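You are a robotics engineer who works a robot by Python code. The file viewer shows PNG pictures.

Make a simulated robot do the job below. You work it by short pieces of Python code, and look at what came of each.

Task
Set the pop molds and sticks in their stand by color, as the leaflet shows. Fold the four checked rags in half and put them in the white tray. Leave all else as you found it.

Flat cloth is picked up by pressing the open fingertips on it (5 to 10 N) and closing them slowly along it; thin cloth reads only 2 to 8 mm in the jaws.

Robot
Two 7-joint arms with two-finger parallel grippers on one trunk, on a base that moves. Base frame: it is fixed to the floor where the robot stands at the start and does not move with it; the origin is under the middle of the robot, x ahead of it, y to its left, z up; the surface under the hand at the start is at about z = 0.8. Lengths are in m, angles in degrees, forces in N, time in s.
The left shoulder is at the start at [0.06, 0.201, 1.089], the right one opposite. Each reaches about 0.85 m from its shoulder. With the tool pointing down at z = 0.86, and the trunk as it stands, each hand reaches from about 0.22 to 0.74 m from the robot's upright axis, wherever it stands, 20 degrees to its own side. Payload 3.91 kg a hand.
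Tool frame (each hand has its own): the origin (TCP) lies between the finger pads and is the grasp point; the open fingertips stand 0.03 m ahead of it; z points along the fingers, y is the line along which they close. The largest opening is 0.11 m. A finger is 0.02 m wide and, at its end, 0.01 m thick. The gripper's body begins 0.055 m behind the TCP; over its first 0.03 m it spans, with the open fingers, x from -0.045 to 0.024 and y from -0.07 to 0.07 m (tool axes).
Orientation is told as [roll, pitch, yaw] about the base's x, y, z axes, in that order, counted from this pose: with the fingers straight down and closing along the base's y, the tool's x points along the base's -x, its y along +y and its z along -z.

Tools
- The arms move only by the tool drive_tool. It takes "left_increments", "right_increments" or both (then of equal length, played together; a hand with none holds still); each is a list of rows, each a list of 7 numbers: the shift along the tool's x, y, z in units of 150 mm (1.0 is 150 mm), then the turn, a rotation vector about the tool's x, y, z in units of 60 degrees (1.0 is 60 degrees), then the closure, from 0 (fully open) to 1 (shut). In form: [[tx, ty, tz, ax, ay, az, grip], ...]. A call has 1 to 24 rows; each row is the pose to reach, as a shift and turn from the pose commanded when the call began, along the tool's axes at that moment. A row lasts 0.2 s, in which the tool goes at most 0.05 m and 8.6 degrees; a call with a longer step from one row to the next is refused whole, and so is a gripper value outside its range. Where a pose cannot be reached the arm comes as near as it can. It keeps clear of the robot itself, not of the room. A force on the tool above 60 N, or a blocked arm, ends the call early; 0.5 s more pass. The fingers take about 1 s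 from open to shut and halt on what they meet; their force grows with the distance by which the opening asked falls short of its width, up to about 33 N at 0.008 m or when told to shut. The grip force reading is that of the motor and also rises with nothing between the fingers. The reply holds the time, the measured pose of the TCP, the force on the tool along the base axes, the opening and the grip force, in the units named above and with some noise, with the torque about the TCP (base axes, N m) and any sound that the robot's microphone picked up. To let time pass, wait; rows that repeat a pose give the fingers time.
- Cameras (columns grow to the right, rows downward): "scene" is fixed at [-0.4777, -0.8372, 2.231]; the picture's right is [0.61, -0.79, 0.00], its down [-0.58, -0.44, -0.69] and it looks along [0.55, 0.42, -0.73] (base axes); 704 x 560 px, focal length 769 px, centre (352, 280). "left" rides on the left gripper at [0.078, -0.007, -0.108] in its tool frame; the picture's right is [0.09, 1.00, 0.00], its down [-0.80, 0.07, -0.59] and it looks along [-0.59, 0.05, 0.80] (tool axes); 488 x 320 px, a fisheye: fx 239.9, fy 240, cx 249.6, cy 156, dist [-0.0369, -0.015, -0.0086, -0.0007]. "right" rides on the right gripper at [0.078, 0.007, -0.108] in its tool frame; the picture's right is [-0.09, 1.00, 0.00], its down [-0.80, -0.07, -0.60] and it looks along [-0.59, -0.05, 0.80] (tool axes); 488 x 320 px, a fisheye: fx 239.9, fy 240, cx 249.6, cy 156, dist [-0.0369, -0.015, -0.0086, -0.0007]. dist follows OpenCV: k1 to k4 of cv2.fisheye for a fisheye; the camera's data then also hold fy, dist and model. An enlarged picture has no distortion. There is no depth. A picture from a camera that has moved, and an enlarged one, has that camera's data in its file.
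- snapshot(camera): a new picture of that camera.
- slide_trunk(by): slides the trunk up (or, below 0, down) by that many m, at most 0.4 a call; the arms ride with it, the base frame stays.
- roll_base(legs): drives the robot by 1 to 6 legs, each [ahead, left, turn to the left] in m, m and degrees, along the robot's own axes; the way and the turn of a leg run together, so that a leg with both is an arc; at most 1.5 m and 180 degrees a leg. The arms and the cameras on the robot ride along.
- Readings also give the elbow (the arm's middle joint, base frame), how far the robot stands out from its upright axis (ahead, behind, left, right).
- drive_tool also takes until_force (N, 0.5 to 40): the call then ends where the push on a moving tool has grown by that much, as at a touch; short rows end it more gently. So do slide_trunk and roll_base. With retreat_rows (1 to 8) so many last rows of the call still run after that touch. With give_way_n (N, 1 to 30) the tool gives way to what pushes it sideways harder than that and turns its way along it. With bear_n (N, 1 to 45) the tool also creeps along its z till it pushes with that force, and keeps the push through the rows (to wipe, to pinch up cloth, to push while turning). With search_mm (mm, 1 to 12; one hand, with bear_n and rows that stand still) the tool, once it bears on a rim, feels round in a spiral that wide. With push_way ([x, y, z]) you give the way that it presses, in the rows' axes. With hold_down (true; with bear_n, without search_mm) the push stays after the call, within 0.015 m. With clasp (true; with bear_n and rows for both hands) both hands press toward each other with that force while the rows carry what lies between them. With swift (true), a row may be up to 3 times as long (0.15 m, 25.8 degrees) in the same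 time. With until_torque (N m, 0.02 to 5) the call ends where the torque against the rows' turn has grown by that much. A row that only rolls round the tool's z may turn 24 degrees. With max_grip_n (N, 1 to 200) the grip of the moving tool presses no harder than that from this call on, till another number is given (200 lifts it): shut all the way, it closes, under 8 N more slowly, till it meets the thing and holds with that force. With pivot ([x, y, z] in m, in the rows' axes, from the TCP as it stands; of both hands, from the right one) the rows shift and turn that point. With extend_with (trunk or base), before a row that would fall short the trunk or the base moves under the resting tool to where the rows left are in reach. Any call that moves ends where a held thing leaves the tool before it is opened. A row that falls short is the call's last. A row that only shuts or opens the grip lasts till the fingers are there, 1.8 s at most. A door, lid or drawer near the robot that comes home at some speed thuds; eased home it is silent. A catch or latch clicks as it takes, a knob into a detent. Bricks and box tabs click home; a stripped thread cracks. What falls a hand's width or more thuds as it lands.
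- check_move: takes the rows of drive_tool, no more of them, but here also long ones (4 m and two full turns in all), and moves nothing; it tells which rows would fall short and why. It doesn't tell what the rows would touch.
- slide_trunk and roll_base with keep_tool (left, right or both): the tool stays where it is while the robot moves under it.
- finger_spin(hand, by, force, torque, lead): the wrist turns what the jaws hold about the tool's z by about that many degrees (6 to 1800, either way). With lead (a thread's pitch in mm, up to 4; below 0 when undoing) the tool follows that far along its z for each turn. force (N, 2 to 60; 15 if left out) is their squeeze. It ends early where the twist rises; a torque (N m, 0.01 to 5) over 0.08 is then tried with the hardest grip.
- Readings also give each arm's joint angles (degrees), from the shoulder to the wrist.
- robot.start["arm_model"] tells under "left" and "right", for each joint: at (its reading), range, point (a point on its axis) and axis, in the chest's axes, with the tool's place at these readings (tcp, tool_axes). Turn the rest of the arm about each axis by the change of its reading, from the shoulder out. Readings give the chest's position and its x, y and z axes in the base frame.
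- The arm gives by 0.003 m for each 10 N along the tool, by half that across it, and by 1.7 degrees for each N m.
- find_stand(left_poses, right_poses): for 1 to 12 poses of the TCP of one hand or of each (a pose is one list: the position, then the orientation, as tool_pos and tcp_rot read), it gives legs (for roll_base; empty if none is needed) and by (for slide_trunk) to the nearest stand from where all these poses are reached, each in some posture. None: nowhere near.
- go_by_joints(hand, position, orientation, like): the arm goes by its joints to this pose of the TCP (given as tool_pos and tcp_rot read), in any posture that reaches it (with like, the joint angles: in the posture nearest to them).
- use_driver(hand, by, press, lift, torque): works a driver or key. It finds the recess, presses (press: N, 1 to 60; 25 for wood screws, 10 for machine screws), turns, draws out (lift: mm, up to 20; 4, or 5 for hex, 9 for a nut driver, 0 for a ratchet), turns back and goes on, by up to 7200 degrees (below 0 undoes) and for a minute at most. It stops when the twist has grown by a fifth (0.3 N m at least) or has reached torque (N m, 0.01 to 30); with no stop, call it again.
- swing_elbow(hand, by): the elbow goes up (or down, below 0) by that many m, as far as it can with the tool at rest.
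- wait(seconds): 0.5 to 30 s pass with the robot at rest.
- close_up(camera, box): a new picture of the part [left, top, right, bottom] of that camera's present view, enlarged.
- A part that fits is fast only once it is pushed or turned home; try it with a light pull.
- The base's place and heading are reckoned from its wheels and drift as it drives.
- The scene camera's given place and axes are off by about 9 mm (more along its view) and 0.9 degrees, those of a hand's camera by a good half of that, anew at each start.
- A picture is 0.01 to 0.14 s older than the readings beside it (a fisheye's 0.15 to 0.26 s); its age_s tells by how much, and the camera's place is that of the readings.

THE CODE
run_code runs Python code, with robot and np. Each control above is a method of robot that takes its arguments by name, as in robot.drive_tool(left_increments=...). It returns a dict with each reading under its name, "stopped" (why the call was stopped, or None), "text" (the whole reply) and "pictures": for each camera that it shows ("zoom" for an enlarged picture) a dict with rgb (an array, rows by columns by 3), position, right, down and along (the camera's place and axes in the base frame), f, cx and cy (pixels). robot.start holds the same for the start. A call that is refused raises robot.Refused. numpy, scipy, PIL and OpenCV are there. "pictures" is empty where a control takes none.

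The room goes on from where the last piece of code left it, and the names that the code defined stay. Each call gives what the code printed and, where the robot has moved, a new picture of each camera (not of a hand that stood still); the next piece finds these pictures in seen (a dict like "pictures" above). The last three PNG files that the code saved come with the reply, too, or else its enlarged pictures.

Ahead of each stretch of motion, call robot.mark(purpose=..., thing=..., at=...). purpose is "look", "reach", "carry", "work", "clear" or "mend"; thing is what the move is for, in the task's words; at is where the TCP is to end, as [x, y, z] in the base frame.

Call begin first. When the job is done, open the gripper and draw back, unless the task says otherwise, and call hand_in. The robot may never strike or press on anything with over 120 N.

Request:
begin()

```text
The code runs in /workdir/runs/start0.
clock: 0.0
left_tool_pos: [0.2598, 0.4023, 1.0223]
left_tcp_rot: [0.0, 0.0, 0.0]
left_force: [0.0, 0.0, 0.0]
left_torque: [0.0, 0.0, 0.0]
left_gripper_width: 0.1098
left_gripper_force: 0.0
left_joint angles: [28.5, -6.3, -6.3, 122.3, -21.2, 54.1, -23.8]
left_elbow: [0.027, 0.3, 1.411]
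right_tool_pos: [0.4051, -0.1854, 1.0118]
right_tcp_rot: [-0.1, 0.1, 0.0]
right_force: [0.0, 0.0, 0.0]
right_torque: [0.0, 0.0, 0.0]
right_gripper_width: 0.1098
right_gripper_force: 0.0
right_joint angles: [-7.9, 19.5, 2.2, 111.3, -25.1, 55.6, 25.5]
right_elbow: [0.172, -0.296, 1.394]
trunk travel left (down, up): [-0.533, 0.057]
robot x, y, heading: [-0.0005, 0.0002, -0.0]
stands out: [0.46, 0.29, 0.47, 0.36]
chest position: [0.0012, 0.0004, 1.0888]
chest axes: [[1.0, 0.0, -0.0011], [0.0, 1.0, -0.0003], [0.0011, 0.0003, 1.0]]
at 0 s; pictures: scene, right, left
```

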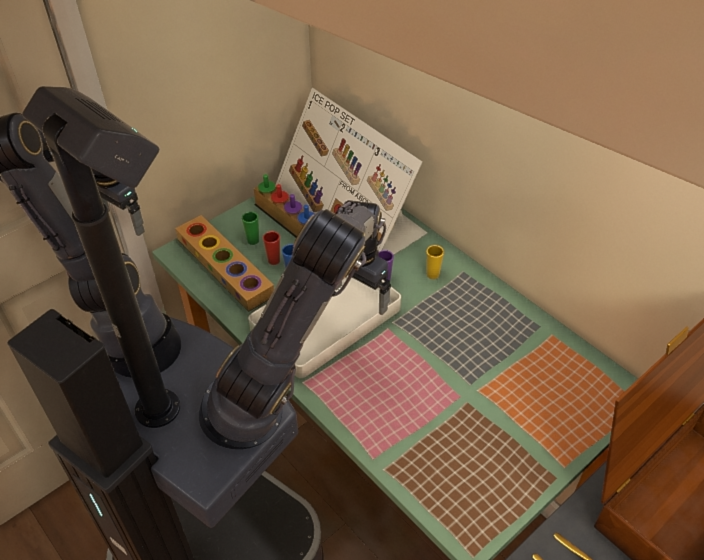

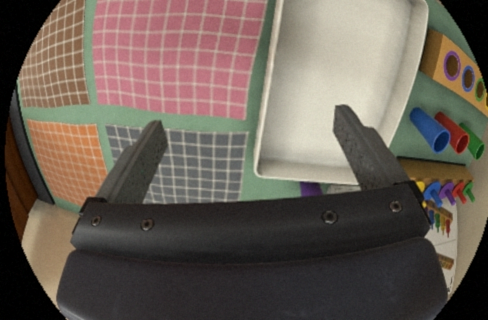

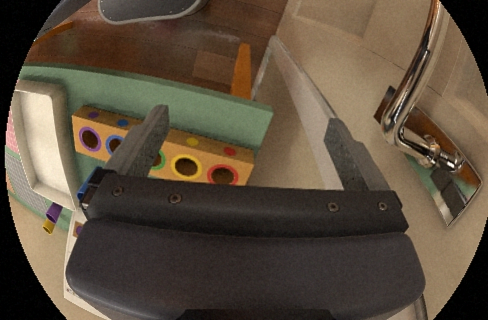

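```python
from PIL import Image
import cv2, json
print(robot.start.keys())
print({k:(v if k!='rgb' else v.shape) for k,v in robot.start['pictures']['scene'].items()})
print({k:(v if k!='rgb' else v.shape) for k,v in robot.start['pictures']['left'].items()})
print(robot.start['arm_model'])
r=robot.close_up(camera='scene', box=[270,80,430,240])
r2=robot.close_up(camera='scene', box=[165,165,325,325])
print(r['text'])
print({k:(v if k!='rgb' else v.shape) for k,v in r['pictures']['zoom'].items()})
```

```text
dict_keys(['stopped', 'text', 'clock', 'left_tool_pos', 'left_tcp_rot', 'left_force', 'left_torque', 'left_gripper_width', 'left_gripper_force', 'left_joint angles', 'left_elbow', 'right_tool_pos', 'right_tcp_rot', 'right_force', 'right_torque', 'right_gripper_width', 'right_gripper_force', 'right_joint angles', 'right_elbow', 'trunk travel left (down, up)', 'robot x, y, heading', 'stands out', 'chest position', 'chest axes', 'pictures', 'arm_model'])
{'position': array([-0.4777, -0.8372,  2.231 ]), 'right': array([ 0.6067, -0.7949,  0.    ]), 'down': array([-0.5769, -0.4403, -0.688 ]), 'along': array([ 0.5469,  0.4174, -0.7257]), 'f': 769.3, 'cx': 352.0, 'cy': 280.0, 'age_s': 0.08, 'rgb': (560, 704, 3)}
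{'position': array([0.1817, 0.3958, 1.1307]), 'right': array([-9.00e-02,  9.96e-01, -3.00e-04]), 'down': array([0.8011, 0.0726, 0.5942]), 'along': array([ 0.5918,  0.0532, -0.8044]), 'f': 239.9, 'cx': 249.6, 'cy': 156.0, 'fy': 240.0, 'dist': array([-0.0369, -0.015 , -0.0086, -0.0007]), 'model': 'fisheye', 'age_s': 0.191, 'rgb': (320, 488, 3)}
{'left': {'at': [28.53, -6.34, -6.27, 122.28, -21.19, 54.13, -23.77], 'range': [[-129.0, 129.0], [-84.0, 118.0], [-147.0, 147.0], [2.0, 152.0], [-164.0, 164.0], [-115.0, 115.0], [-172.0, 172.0]], 'point': [[0.059, 0.1459, -0.1508], [0.0588, 0.201, 0.0004], [0.0488, 0.2305, 0.0969], [0.0256, 0.2994, 0.322], [0.0997, 0.3321, 0.2637], [0.2572, 0.4015, 0.1396], [0.2573, 0.4016, 0.0696]], 'axis': [[-0.001, 0.3426, 0.9395], [-0.4773, 0.8254, -0.3015], [0.0981, -0.2909, -0.9517], [-0.5698, 0.7676, -0.2934], [-0.7422, -0.3275, 0.5847], [-0.4037, 0.9149, -0.0001], [-0.0015, -0.0005, 1.0]], 'slides': [False, False, False, False, False, False, False], 'tcp': [0.2575, 0.4016, -0.0654], 'tool_axes': [[-1.0, -0.0007, -0.0015], [-0.0007, 1.0, 0.0006], [0.0015, 0.0005, -1.0]]}, 'right': {'at': [-7.86, 19.45, 2.23, 111.27, -25.13, 55.62, 25.5], 'range': [[-129.0, 129.0], [-84.0, 118.0], [-147.0, 147.0], [2.0, 152.0], [-164.0, 164.0], [-115.0, 115.0], [-172.0, 172.0]], 'point': [[0.059, -0.1465, -0.1509], [0.0588, -0.2018, 0.0002], [0.0921, -0.2303, 0.0916], [0.17, -0.2967, 0.305], [0.2444, -0.2613, 0.2487], [0.4026, -0.186, 0.129], [0.4027, -0.186, 0.059]], 'axis': [[0.001, 0.3432, -0.9393], [-0.1371, 0.9304, 0.3398], [0.3289, -0.2809, 0.9016], [-0.1733, 0.9206, 0.35], [0.7457, 0.3548, -0.5639], [-0.4301, 0.9028, -0.0008], [0.0012, -0.0003, -1.0]], 'slides': [False, False, False, False, False, False, False], 'tcp': [0.4029, -0.1861, -0.076], 'tool_axes':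 [[-1.0, 0.0005, -0.0012], [0.0005, 1.0, -0.0003], [0.0012, -0.0003, -1.0]]}}
3.50 times; it has an f, cx and cy of its own
{'position': array([-0.4777, -0.8372,  2.231 ]), 'right': array([ 0.6067, -0.7949,  0.    ]), 'down': array([-0.5769, -0.4403, -0.688 ]), 'along': array([ 0.5469,  0.4174, -0.7257]), 'f': 2692.5, 'cx': 359.0, 'cy': 700.0, 'age_s': 0.08, 'rgb': (560, 704, 3)}
at 0 s; pictures: 002_zoom.png, 003_zoom.png
```

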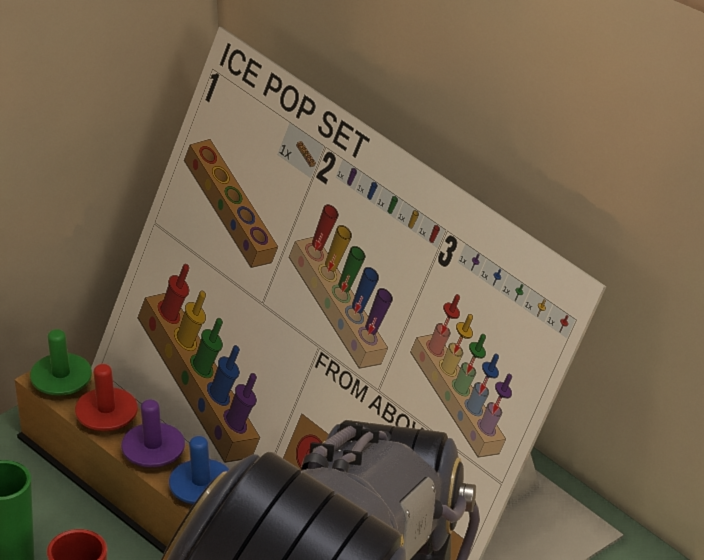

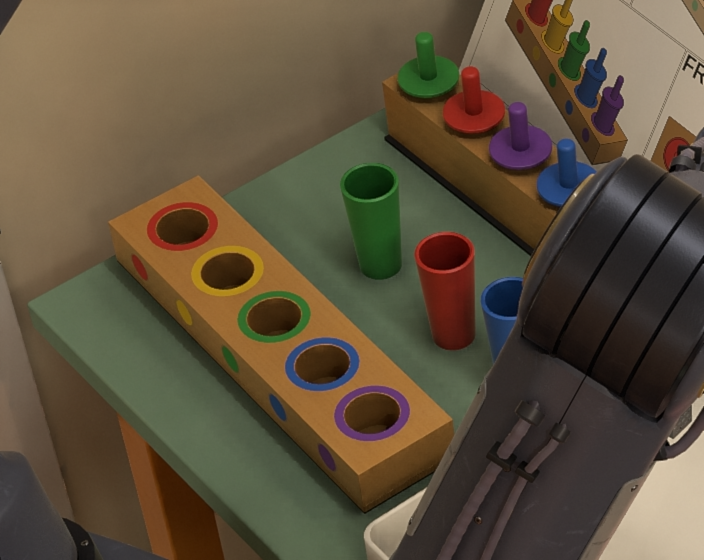

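```python
def save(p,name,scale=1):
    im=Image.fromarray(p['rgb'] if isinstance(p,dict) else p)
    if scale!=1: im=im.resize((int(im.width*scale),int(im.height*scale)),Image.BICUBIC)
    im.save(name)
r=robot.close_up(camera='scene', box=[310,115,420,205]); 
r=robot.close_up(camera='scene', box=[350,200,480,310]); 
r=robot.close_up(camera='scene', box=[280,260,640,560]); 
```

```text
at 0 s; pictures: 004_zoom.png, 005_zoom.png, 006_zoom.png
```

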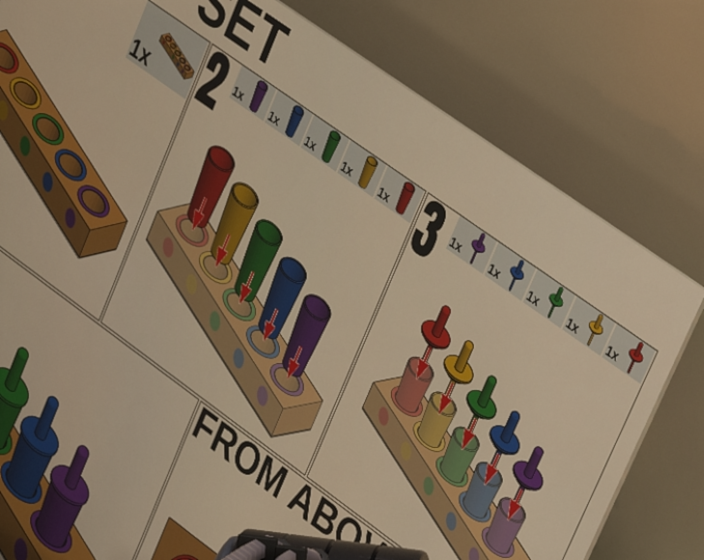

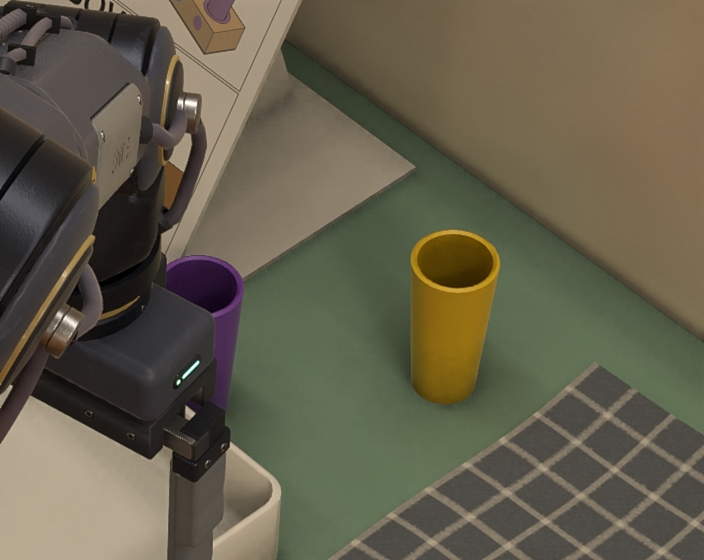

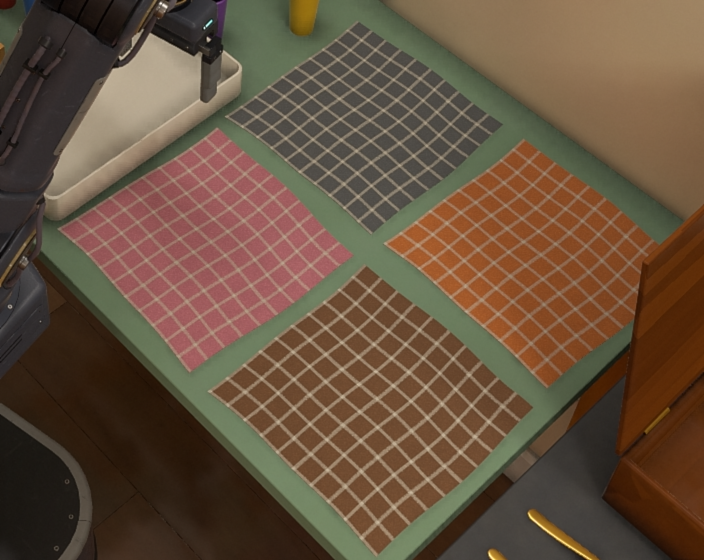

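```python
r=robot.close_up(camera='right', box=[370,90,488,240]); print(r['text']); print({k:(v if k!='rgb' else v.shape) for k,v in r['pictures']['zoom'].items()})
r=robot.close_up(camera='right', box=[230,0,488,210]); 
r=robot.close_up(camera='left', box=[0,60,290,260]); 
```

```text
0.47 times; it has an f, cx and cy of its own
{'position': array([ 0.3268, -0.1789,  1.1201]), 'right': array([ 0.0872,  0.9962, -0.0014]), 'down': array([ 0.8013, -0.0693,  0.5943]), 'along': array([ 0.592 , -0.0529, -0.8043]), 'f': 113.8, 'cx': 243.8, 'cy': 243.8, 'age_s': 0.181, 'rgb': (488, 488, 3)}
at 0 s; pictures: 007_zoom.png, 008_zoom.png, 009_zoom.png
```

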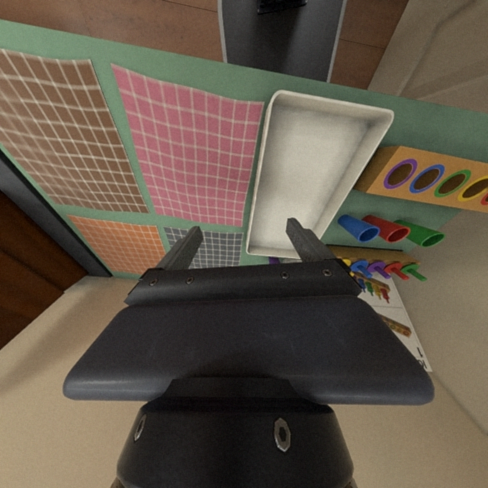

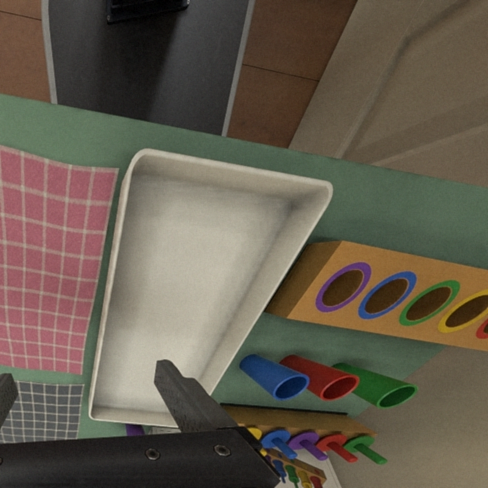

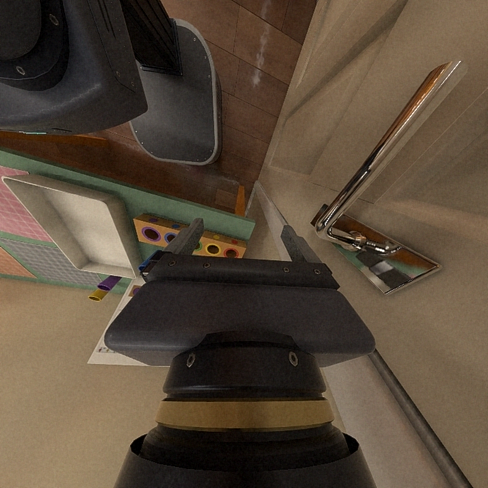

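```python
from scipy.spatial.transform import Rotation as Rot
from scipy.optimize import least_squares
np.set_printoptions(precision=4,suppress=True,linewidth=160)
def camR(p): return np.array([p['right'],p['down'],p['along']],float)
def ray(p,u,v):
    x=(u-p['cx'])/p['f']; y=(v-p['cy'])/p.get('fy',p['f'])
    if p.get('model')=='fisheye':
        k=p['dist']; td=np.hypot(x,y); t=td
        for _ in range(20):
            t=t-(t*(1+k[0]*t**2+k[1]*t**4+k[2]*t**6+k[3]*t**8)-td)/(1+3*k[0]*t**2+5*k[1]*t**4+7*k[2]*t**6+9*k[3]*t**8)
        s=np.sin(t)/max(td,1e-9); d=np.array([x*s,y*s,np.cos(t)])
    else: d=np.array([x,y,1.])
    d=camR(p).T@d
    return d/np.linalg.norm(d)
def onz(p,u,v,z):
    d=ray(p,u,v); o=np.array(p['position']); return o+d*(z-o[2])/d[2]
def proj(p,P):
    P=np.asarray(P,float); c=(P-np.array(p['position']))@camR(p).T
    if p.get('model')=='fisheye':
        k=p['dist']; r=np.hypot(c[...,0],c[...,1]); t=np.arctan2(r,c[...,2])
        td=t*(1+k[0]*t**2+k[1]*t**4+k[2]*t**6+k[3]*t**8); s=td/np.maximum(r,1e-9)
        s=np.where(t>1.5,1e6,s)
        return np.stack([p['cx']+p['f']*c[...,0]*s,p['cy']+p['fy']*c[...,1]*s],-1)
    return np.stack([p['cx']+p['f']*c[...,0]/c[...,2],p['cy']+p['f']*c[...,1]/c[...,2]],-1)
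def tri(obs):
    A=np.zeros((3,3));b=np.zeros(3)
    for p,u,v in obs:
        d=ray(p,u,v);M=np.eye(3)-np.outer(d,d);A+=M;b+=M@np.array(p['position'])
    X=np.linalg.solve(A,b)
    return X,[float(np.linalg.norm(np.cross(ray(p,u,v),X-np.array(p['position'])))) for p,u,v in obs]
def ortho(p,z,x0,x1,y0,y1,res=0.001,grid=0.05,name=None):
    # picture: up = +x, left = +y
    xs=np.arange(x1,x0,-res); ys=np.arange(y1,y0,-res)
    X,Y=np.meshgrid(xs,ys,indexing='ij'); uv=proj(p,np.stack([X,Y,np.full_like(X,z)],-1)).astype(np.float32)
    im=cv2.remap(np.ascontiguousarray(p['rgb']),uv[...,0],uv[...,1],cv2.INTER_CUBIC)
    raw=im.copy()
    if grid:
        ov=im.copy()
        for g in np.arange(np.ceil(x0/grid)*grid,x1,grid):
            r=int(round((x1-g)/res)); cv2.line(ov,(0,r),(im.shape[1],r),(0,255,255),1); cv2.putText(im,'%.2f'%g,(2,r-2),0,0.38,(255,255,255),1);cv2.putText(ov,'%.2f'%g,(2,r-2),0,0.38,(255,255,255),1)
        for g in np.arange(np.ceil(y0/grid)*grid,y1,grid):
            c=int(round((y1-g)/res)); cv2.line(ov,(c,0),(c,im.shape[0]),(0,255,255),1); cv2.putText(im,'%.2f'%g,(c+2,12),0,0.38,(255,255,255),1);cv2.putText(ov,'%.2f'%g,(c+2,12),0,0.38,(255,255,255),1)
        im=cv2.addWeighted(im,0.7,ov,0.3,0)
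    if name: Image.fromarray(im).save(name)
    return raw
S0=robot.start['pictures']['scene'];L0=robot.start['pictures']['left'];R0=robot.start['pictures']['right']
ortho(S0,0.8,0.1,0.9,-0.9,0.45,res=0.001,name='o_scene.png')
ortho(R0,0.8,0.1,0.9,-0.9,0.45,res=0.001,name='o_right.png')
ortho(L0,0.8,0.1,0.9,-0.9,0.45,res=0.001,name='o_left.png');
```

```text
at 0 s; pictures: o_scene.png, o_right.png, o_left.png
```

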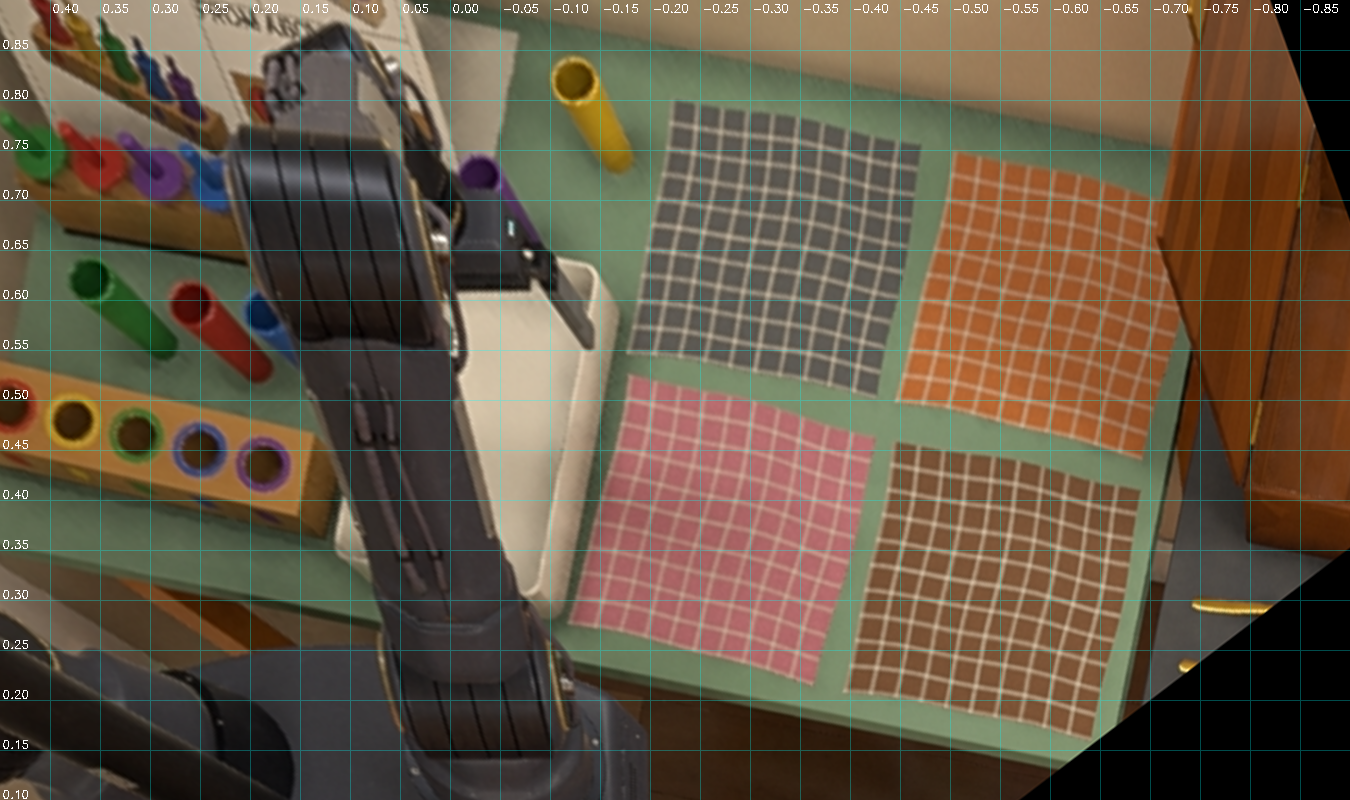

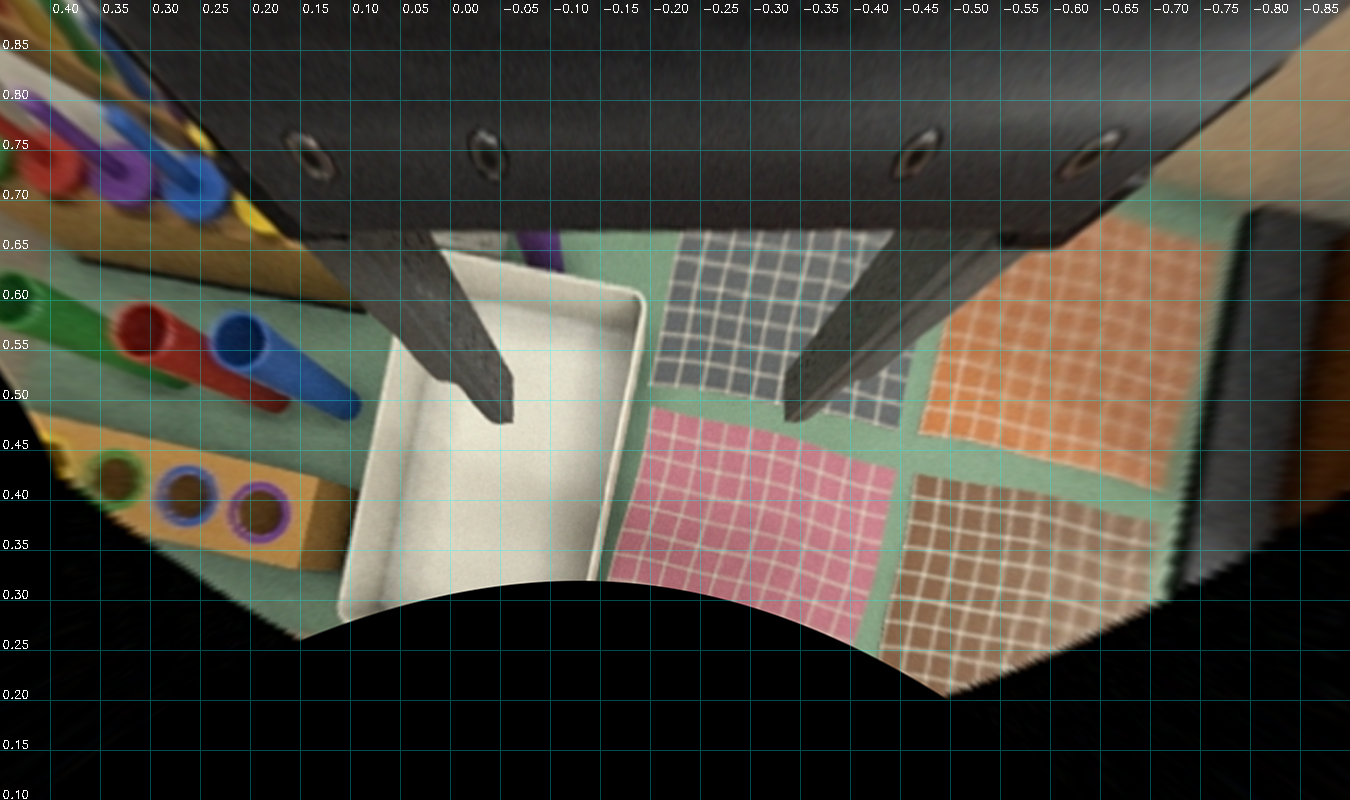

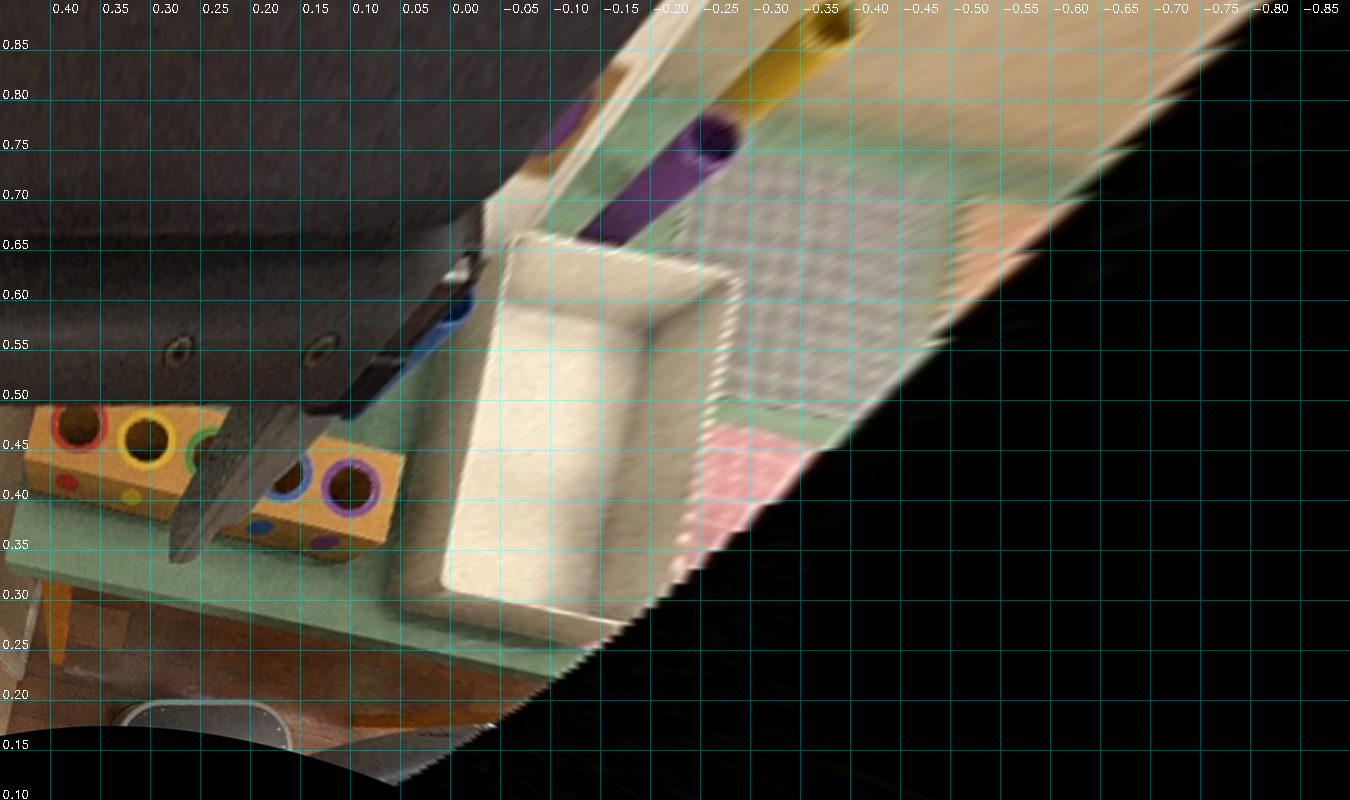

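```python
save(S0,'s0.png',2); save(R0,'r0.png',3); save(L0,'l0.png',3)
```

```text
at 0 s; pictures: s0.png, r0.png, l0.png
```

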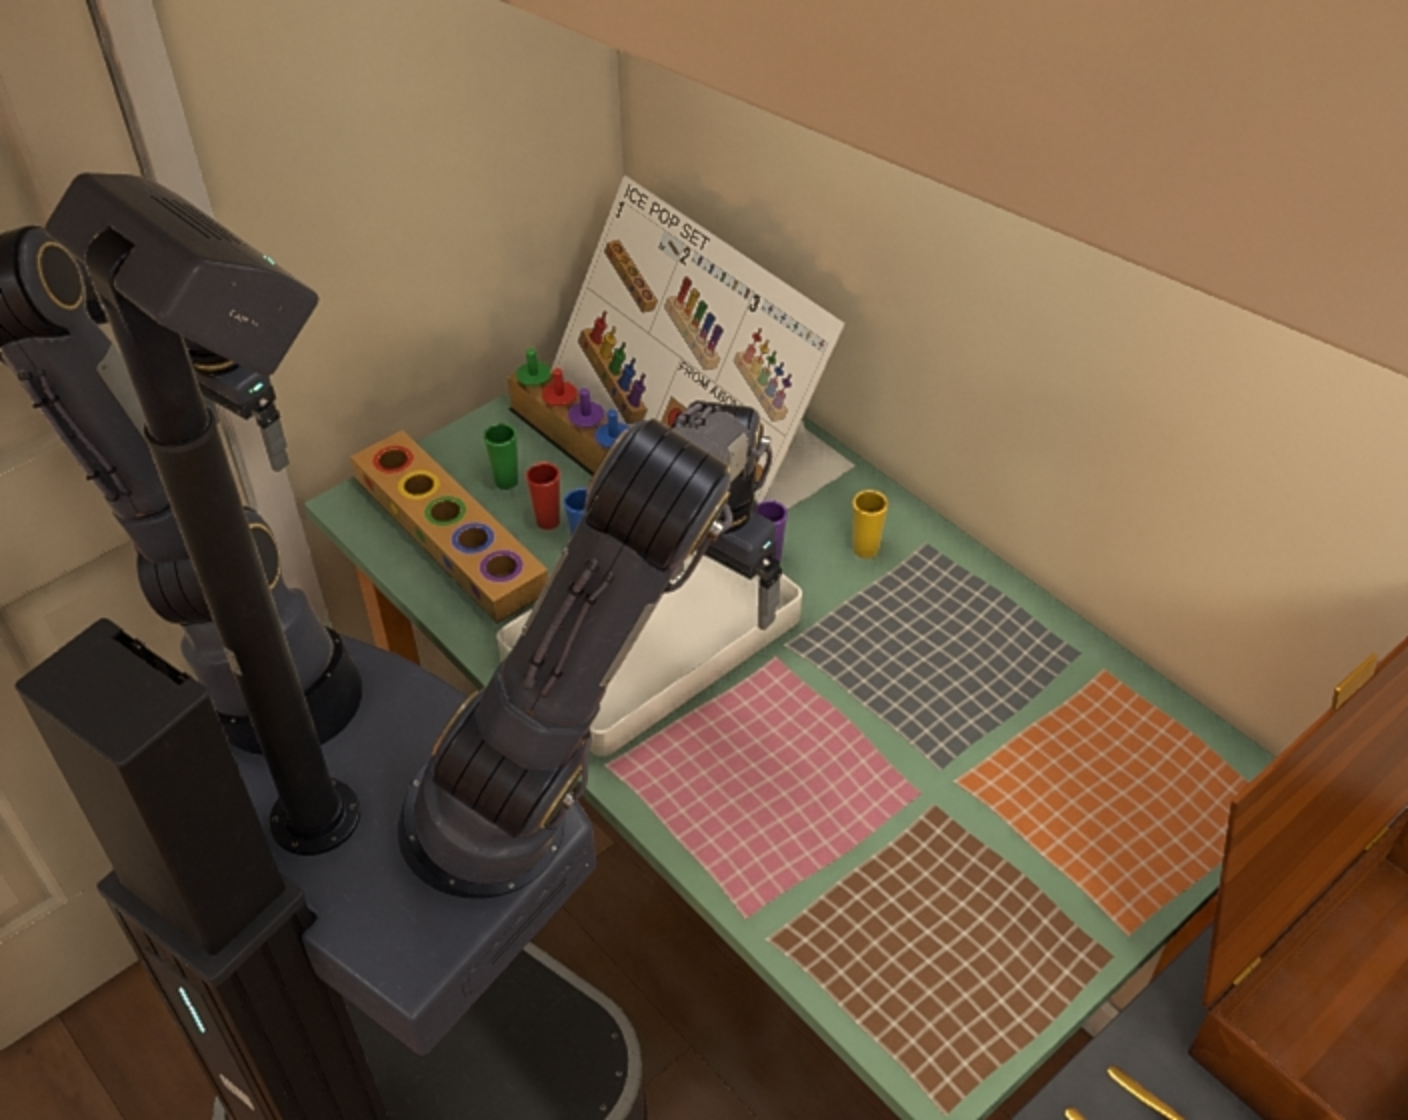

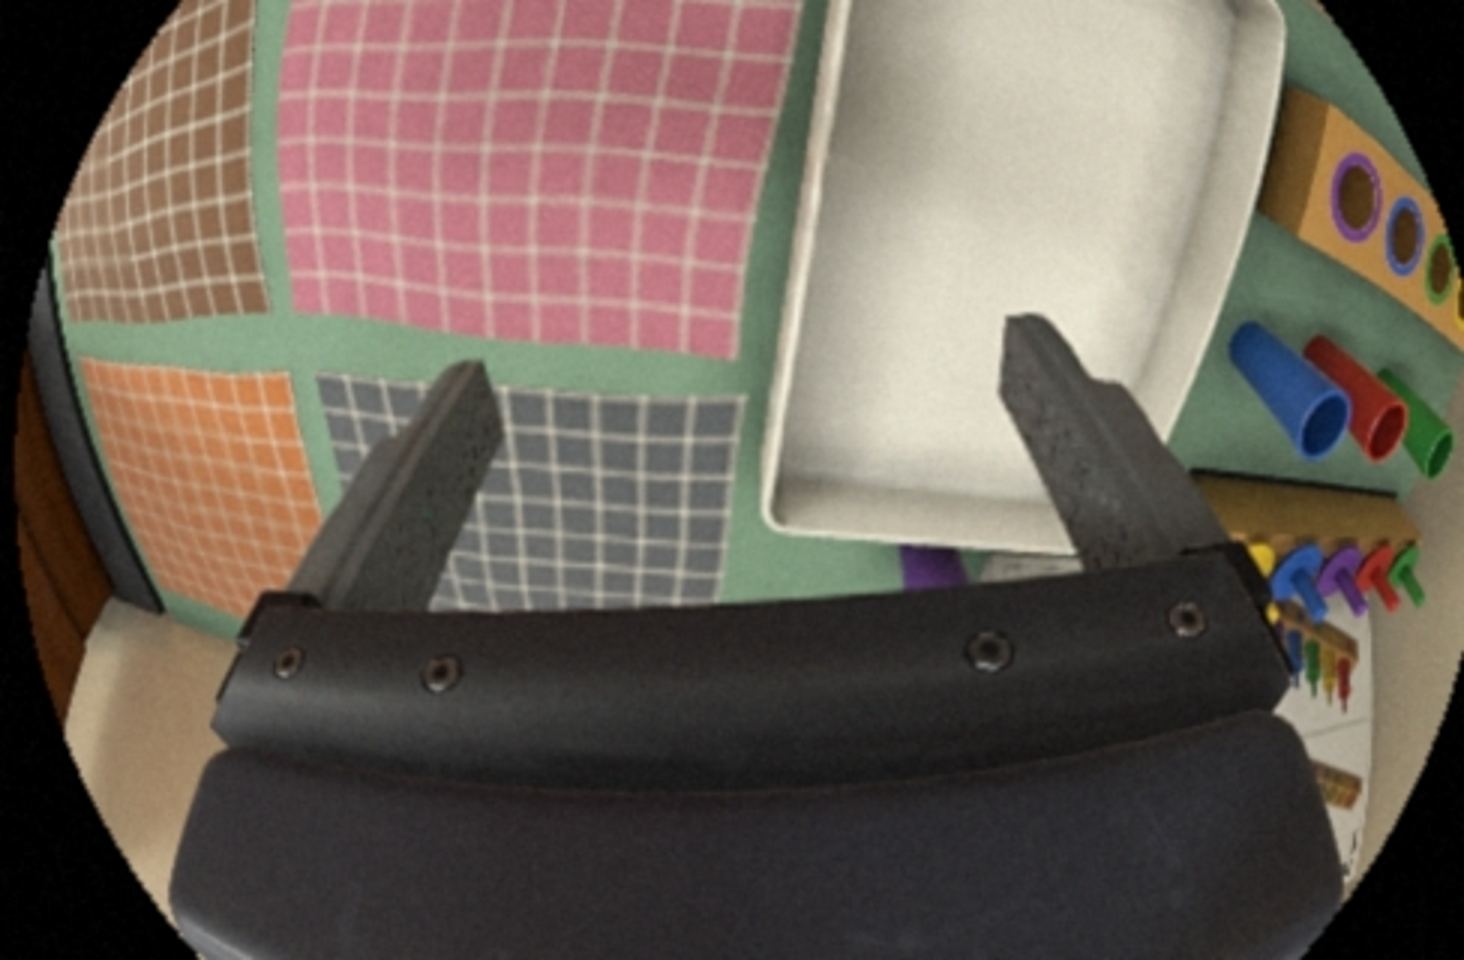

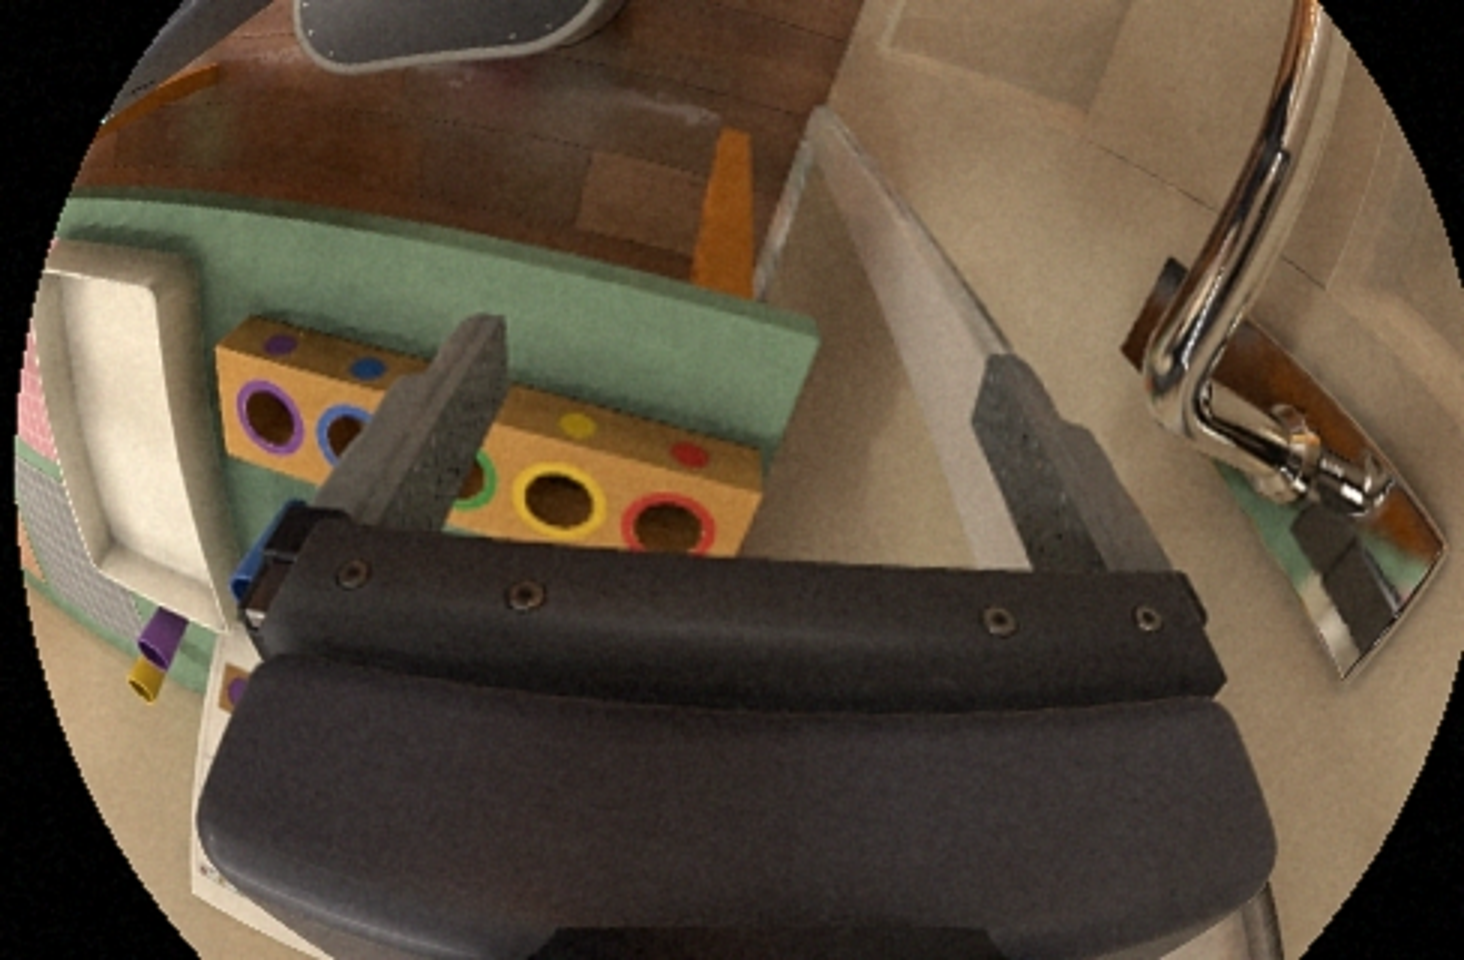

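```python
def zoom(box,cam='scene'):
    return robot.close_up(camera=cam, box=box)['pictures']['zoom']
Za=zoom([100,170,190,245]); Zb=zoom([340,250,430,340]); Zc=zoom([230,0,400,100])
```

```text
at 0 s; pictures: 010_zoom.png, 011_zoom.png, 012_zoom.png
```

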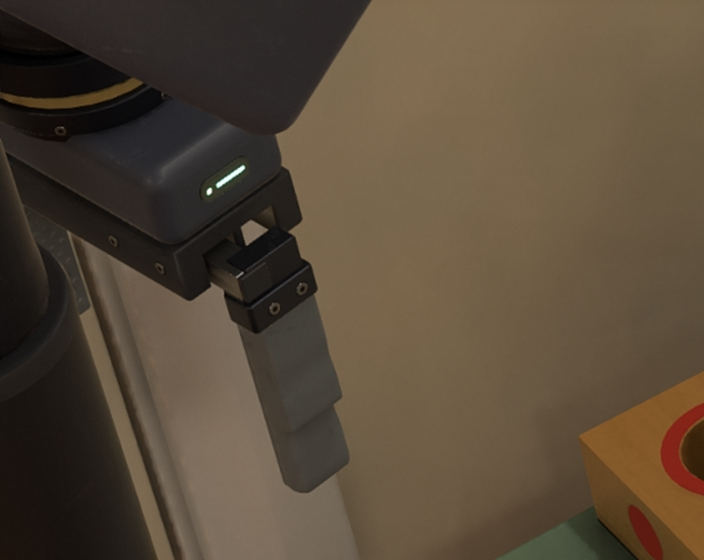

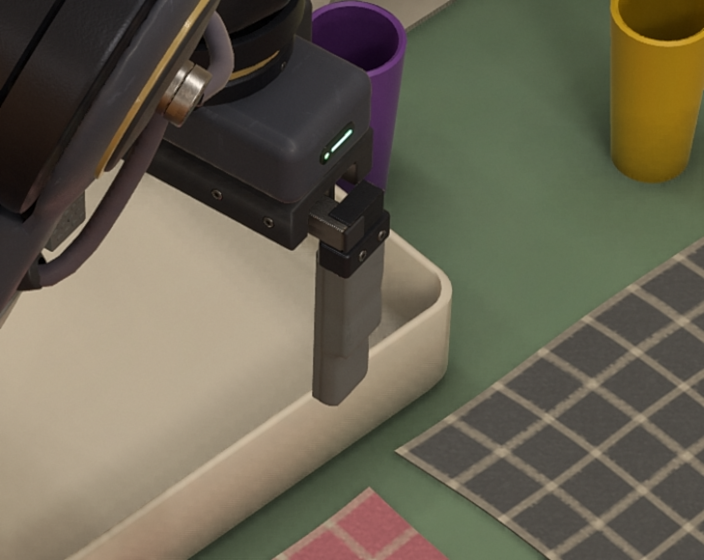

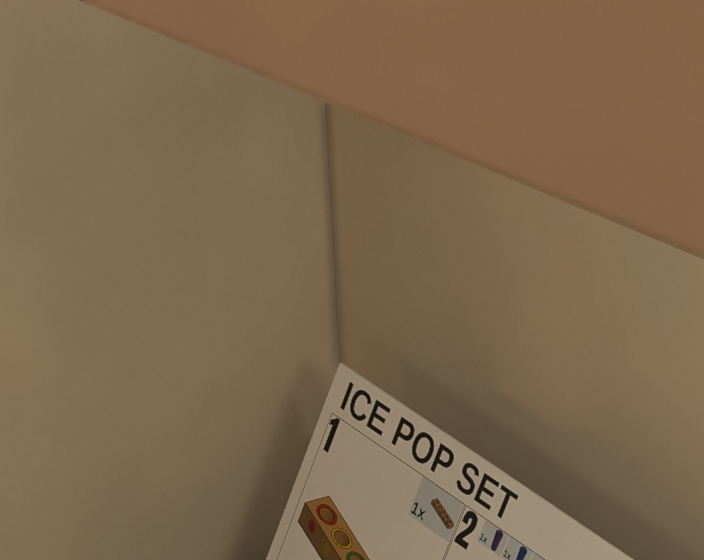

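```python
def patch(p,z,c,half=0.04,res=0.00025):
    xs=c[0]+half-np.arange(int(2*half/res)+1)*res; ys=c[1]+half-np.arange(int(2*half/res)+1)*res
    X,Y=np.meshgrid(xs,ys,indexing='ij'); uv=(proj(p,np.stack([X,Y,np.full_like(X,z)],-1))-0.5).astype(np.float32)
    return cv2.remap(np.ascontiguousarray(p['rgb']),uv[...,0],uv[...,1],cv2.INTER_CUBIC)
from scipy.ndimage import map_coordinates, gaussian_filter
from scipy.optimize import minimize
def fitcirc(p,z,c,rr,search=0.006,half=0.04,res=0.00025,dr=(0,),sig=2.0,arc=None):
    im=patch(p,z,c,half,res); f=np.sqrt(im.astype(float))
    gx=np.stack([gaussian_filter(f[...,k],sig,order=(0,1)) for k in range(3)],-1); gy=np.stack([gaussian_filter(f[...,k],sig,order=(1,0)) for k in range(3)],-1)
    a=np.linspace(0,2*np.pi,90,endpoint=False) if arc is None else np.radians(np.linspace(arc[0],arc[1],60))
    ca,sa=np.cos(a),np.sin(a); m=half/res
    def sc(q):
        s=0
        for d in dr:
            u=q[0]+(q[2]+d/res)*ca; v=q[1]+(q[2]+d/res)*sa
            g=np.stack([map_coordinates(gx[...,k],[v,u],order=1)*ca+map_coordinates(gy[...,k],[v,u],order=1)*sa for k in range(3)],-1)
            s+=np.mean(np.linalg.norm(g,axis=1)**0.6)
        return -s
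    best=[]
    ui=np.arange(m-search/res,m+search/res+1,3); rs=np.arange(rr[0]/res,rr[1]/res+1,2.)
    U,V,Rr=np.meshgrid(ui,ui,rs,indexing='ij'); S=0
    for d in dr:
        uu=np.clip(np.round(U[...,None]+(Rr[...,None]+d/res)*ca).astype(int),0,im.shape[1]-1); vv=np.clip(np.round(V[...,None]+(Rr[...,None]+d/res)*sa).astype(int),0,im.shape[0]-1)
        S=S+(np.linalg.norm(gx[vv,uu]*ca[:,None]+gy[vv,uu]*sa[:,None],axis=-1)**0.6).mean(-1)
    i=np.unravel_index(S.argmax(),S.shape); q0=np.array([U[i],V[i],Rr[i]])
    q=minimize(sc,q0,method='Nelder-Mead',options=dict(initial_simplex=np.vstack([q0,q0+np.eye(3)*1.5]),xatol=0.05)).x
    C=np.array([c[0]+half-q[1]*res,c[1]+half-q[0]*res,z]); vis=im.copy()
    for d in dr:
        for t in np.linspace(0,2*np.pi,40,endpoint=False):
            cv2.circle(vis,(int(round(q[0]+(q[2]+d/res)*np.cos(t))),int(round(q[1]+(q[2]+d/res)*np.sin(t)))),1,(255,255,255),-1)
    cv2.drawMarker(vis,(int(round(q[0])),int(round(q[1]))),(255,255,255),0,8)
    return C,q[2]*res,vis
def sheet(ims,name,n=5):
    h=max(i.shape[0] for i in ims); w=max(i.shape[1] for i in ims); rows=(len(ims)+n-1)//n
    out=np.zeros((rows*h,min(n,len(ims))*w,3),np.uint8)
    for k,i in enumerate(ims): out[(k//n)*h:(k//n)*h+i.shape[0],(k%n)*w:(k%n)*w+i.shape[1]]=i
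    Image.fromarray(out).save(name)
Zs=zoom([165,165,325,325]); Zy=zoom([350,200,480,310])
cols=['red','yellow','green','blue','purple']
OBS=[]  # (cam, pic, u, v, point, sigma_px)
ims=[]
def addc(cam,p,uv,z,name,rr,sig=0.5,add=True,**k):
    c=onz(p,uv[0],uv[1],z); C,r,vis=fitcirc(p,z,c,rr,**k); u,v=proj(p,C)
    if add: OBS.append((cam,p,u,v,name,sig))
    ims.append(vis); print(cam,name,C,round(r,4),round(u,1),round(v,1)); return C
for n,uv in zip(cols,[(182,227),(227,270),(274,317),(322,363),(372,412)]): addc('scene',Zs,uv,0.85,'hole_'+n,(0.023,0.028),sig=1.2,dr=(0,-0.0075))
for n,uv in zip(['purple','blue','green'],[(1357,197),(1405,236),(1441,269)]): addc('right',R0,np.array(uv)/3,0.85,'hole_'+n,(0.022,0.028),dr=(0,-0.0075))
for n,uv in zip(['purple','yellow','red'],[(270,417),(559,501),(668,527)]): addc('left',L0,np.array(uv)/3,0.85,'hole_'+n,(0.022,0.028),dr=(0,-0.0075))
for n,uv in zip(['green','red'],[(370,181),(445,251)]): addc('scene',Zs,uv,0.89,'mold_'+n,(0.017,0.022),sig=1.2,dr=(0,-0.0025))
addc('scene',Zy,(455,261),0.89,'mold_yellow',(0.017,0.022),sig=1.5,dr=(0,-0.0025))
addc('scene',Zy,(202,287),0.89,'mold_purple',(0.017,0.022),sig=2.5,dr=(0,-0.0025))
addc('scene',Zs,(511,298),0.89,'mold_blue',(0.018,0.021),sig=2.5,dr=(0,-0.0025))
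for n,uv in zip(['blue','red','green'],[(1324,425),(1386,431),(1437,452)]): addc('right',R0,np.array(uv)/3,0.89,'mold_'+n,(0.017,0.022),dr=(0,-0.0025))
for n,uv in zip(['purple','yellow'],[(155,653),(143,688)]): addc('left',L0,np.array(uv)/3,0.89,'mold_'+n,(0.017,0.022),sig=1,dr=(0,-0.0025))
sheet(ims,'c.png',6)
```

```text
scene hole_red [0.4595 0.3937 0.85  ] 0.0267 182.5 226.6
scene hole_yellow [0.4454 0.3325 0.85  ] 0.0269 227.5 271.0
scene hole_green [0.4314 0.2713 0.85  ] 0.0267 274.2 316.9
scene hole_blue [0.4174 0.2102 0.85  ] 0.0266 322.3 364.2
scene hole_purple [0.4033 0.1491 0.85  ] 0.0267 372.2 413.3
right hole_purple [0.3788 0.1342 0.85  ] 0.0259 452.5 65.9
right hole_blue [0.3926 0.1958 0.85  ] 0.0256 468.5 78.8
right hole_green [0.4065 0.2573 0.85  ] 0.0261 480.2 89.8
left hole_purple [0.3781 0.1456 0.85  ] 0.025 89.8 139.5
left hole_yellow [0.4189 0.3184 0.85  ] 0.0253 186.2 167.3
left hole_red [0.4321 0.3759 0.85  ] 0.0248 222.6 176.7
scene mold_green [0.5507 0.2822 0.89  ] 0.0211 369.1 182.6
scene mold_red [0.5278 0.1874 0.89  ] 0.0211 444.4 252.6
scene mold_yellow [ 0.737  -0.1709  0.89  ] 0.0214 455.2 261.1
scene mold_purple [ 0.647 -0.082  0.89 ] 0.021 200.2 286.4
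scene mold_blue [0.5206 0.1185 0.89  ] 0.0209 510.4 298.4
right mold_blue [0.4951 0.103  0.89  ] 0.0191 441.7 142.1
right mold_red [0.5025 0.1736 0.89  ] 0.019 462.6 144.2
right mold_green [0.5264 0.271  0.89  ] 0.0187 480.2 152.0
left mold_purple [ 0.6044 -0.0845  0.89  ] 0.0164 50.3 218.1
left mold_yellow [ 0.6857 -0.1619  0.89  ] 0.0184 47.7 230.1
at 0 s; pictures: c.png
```

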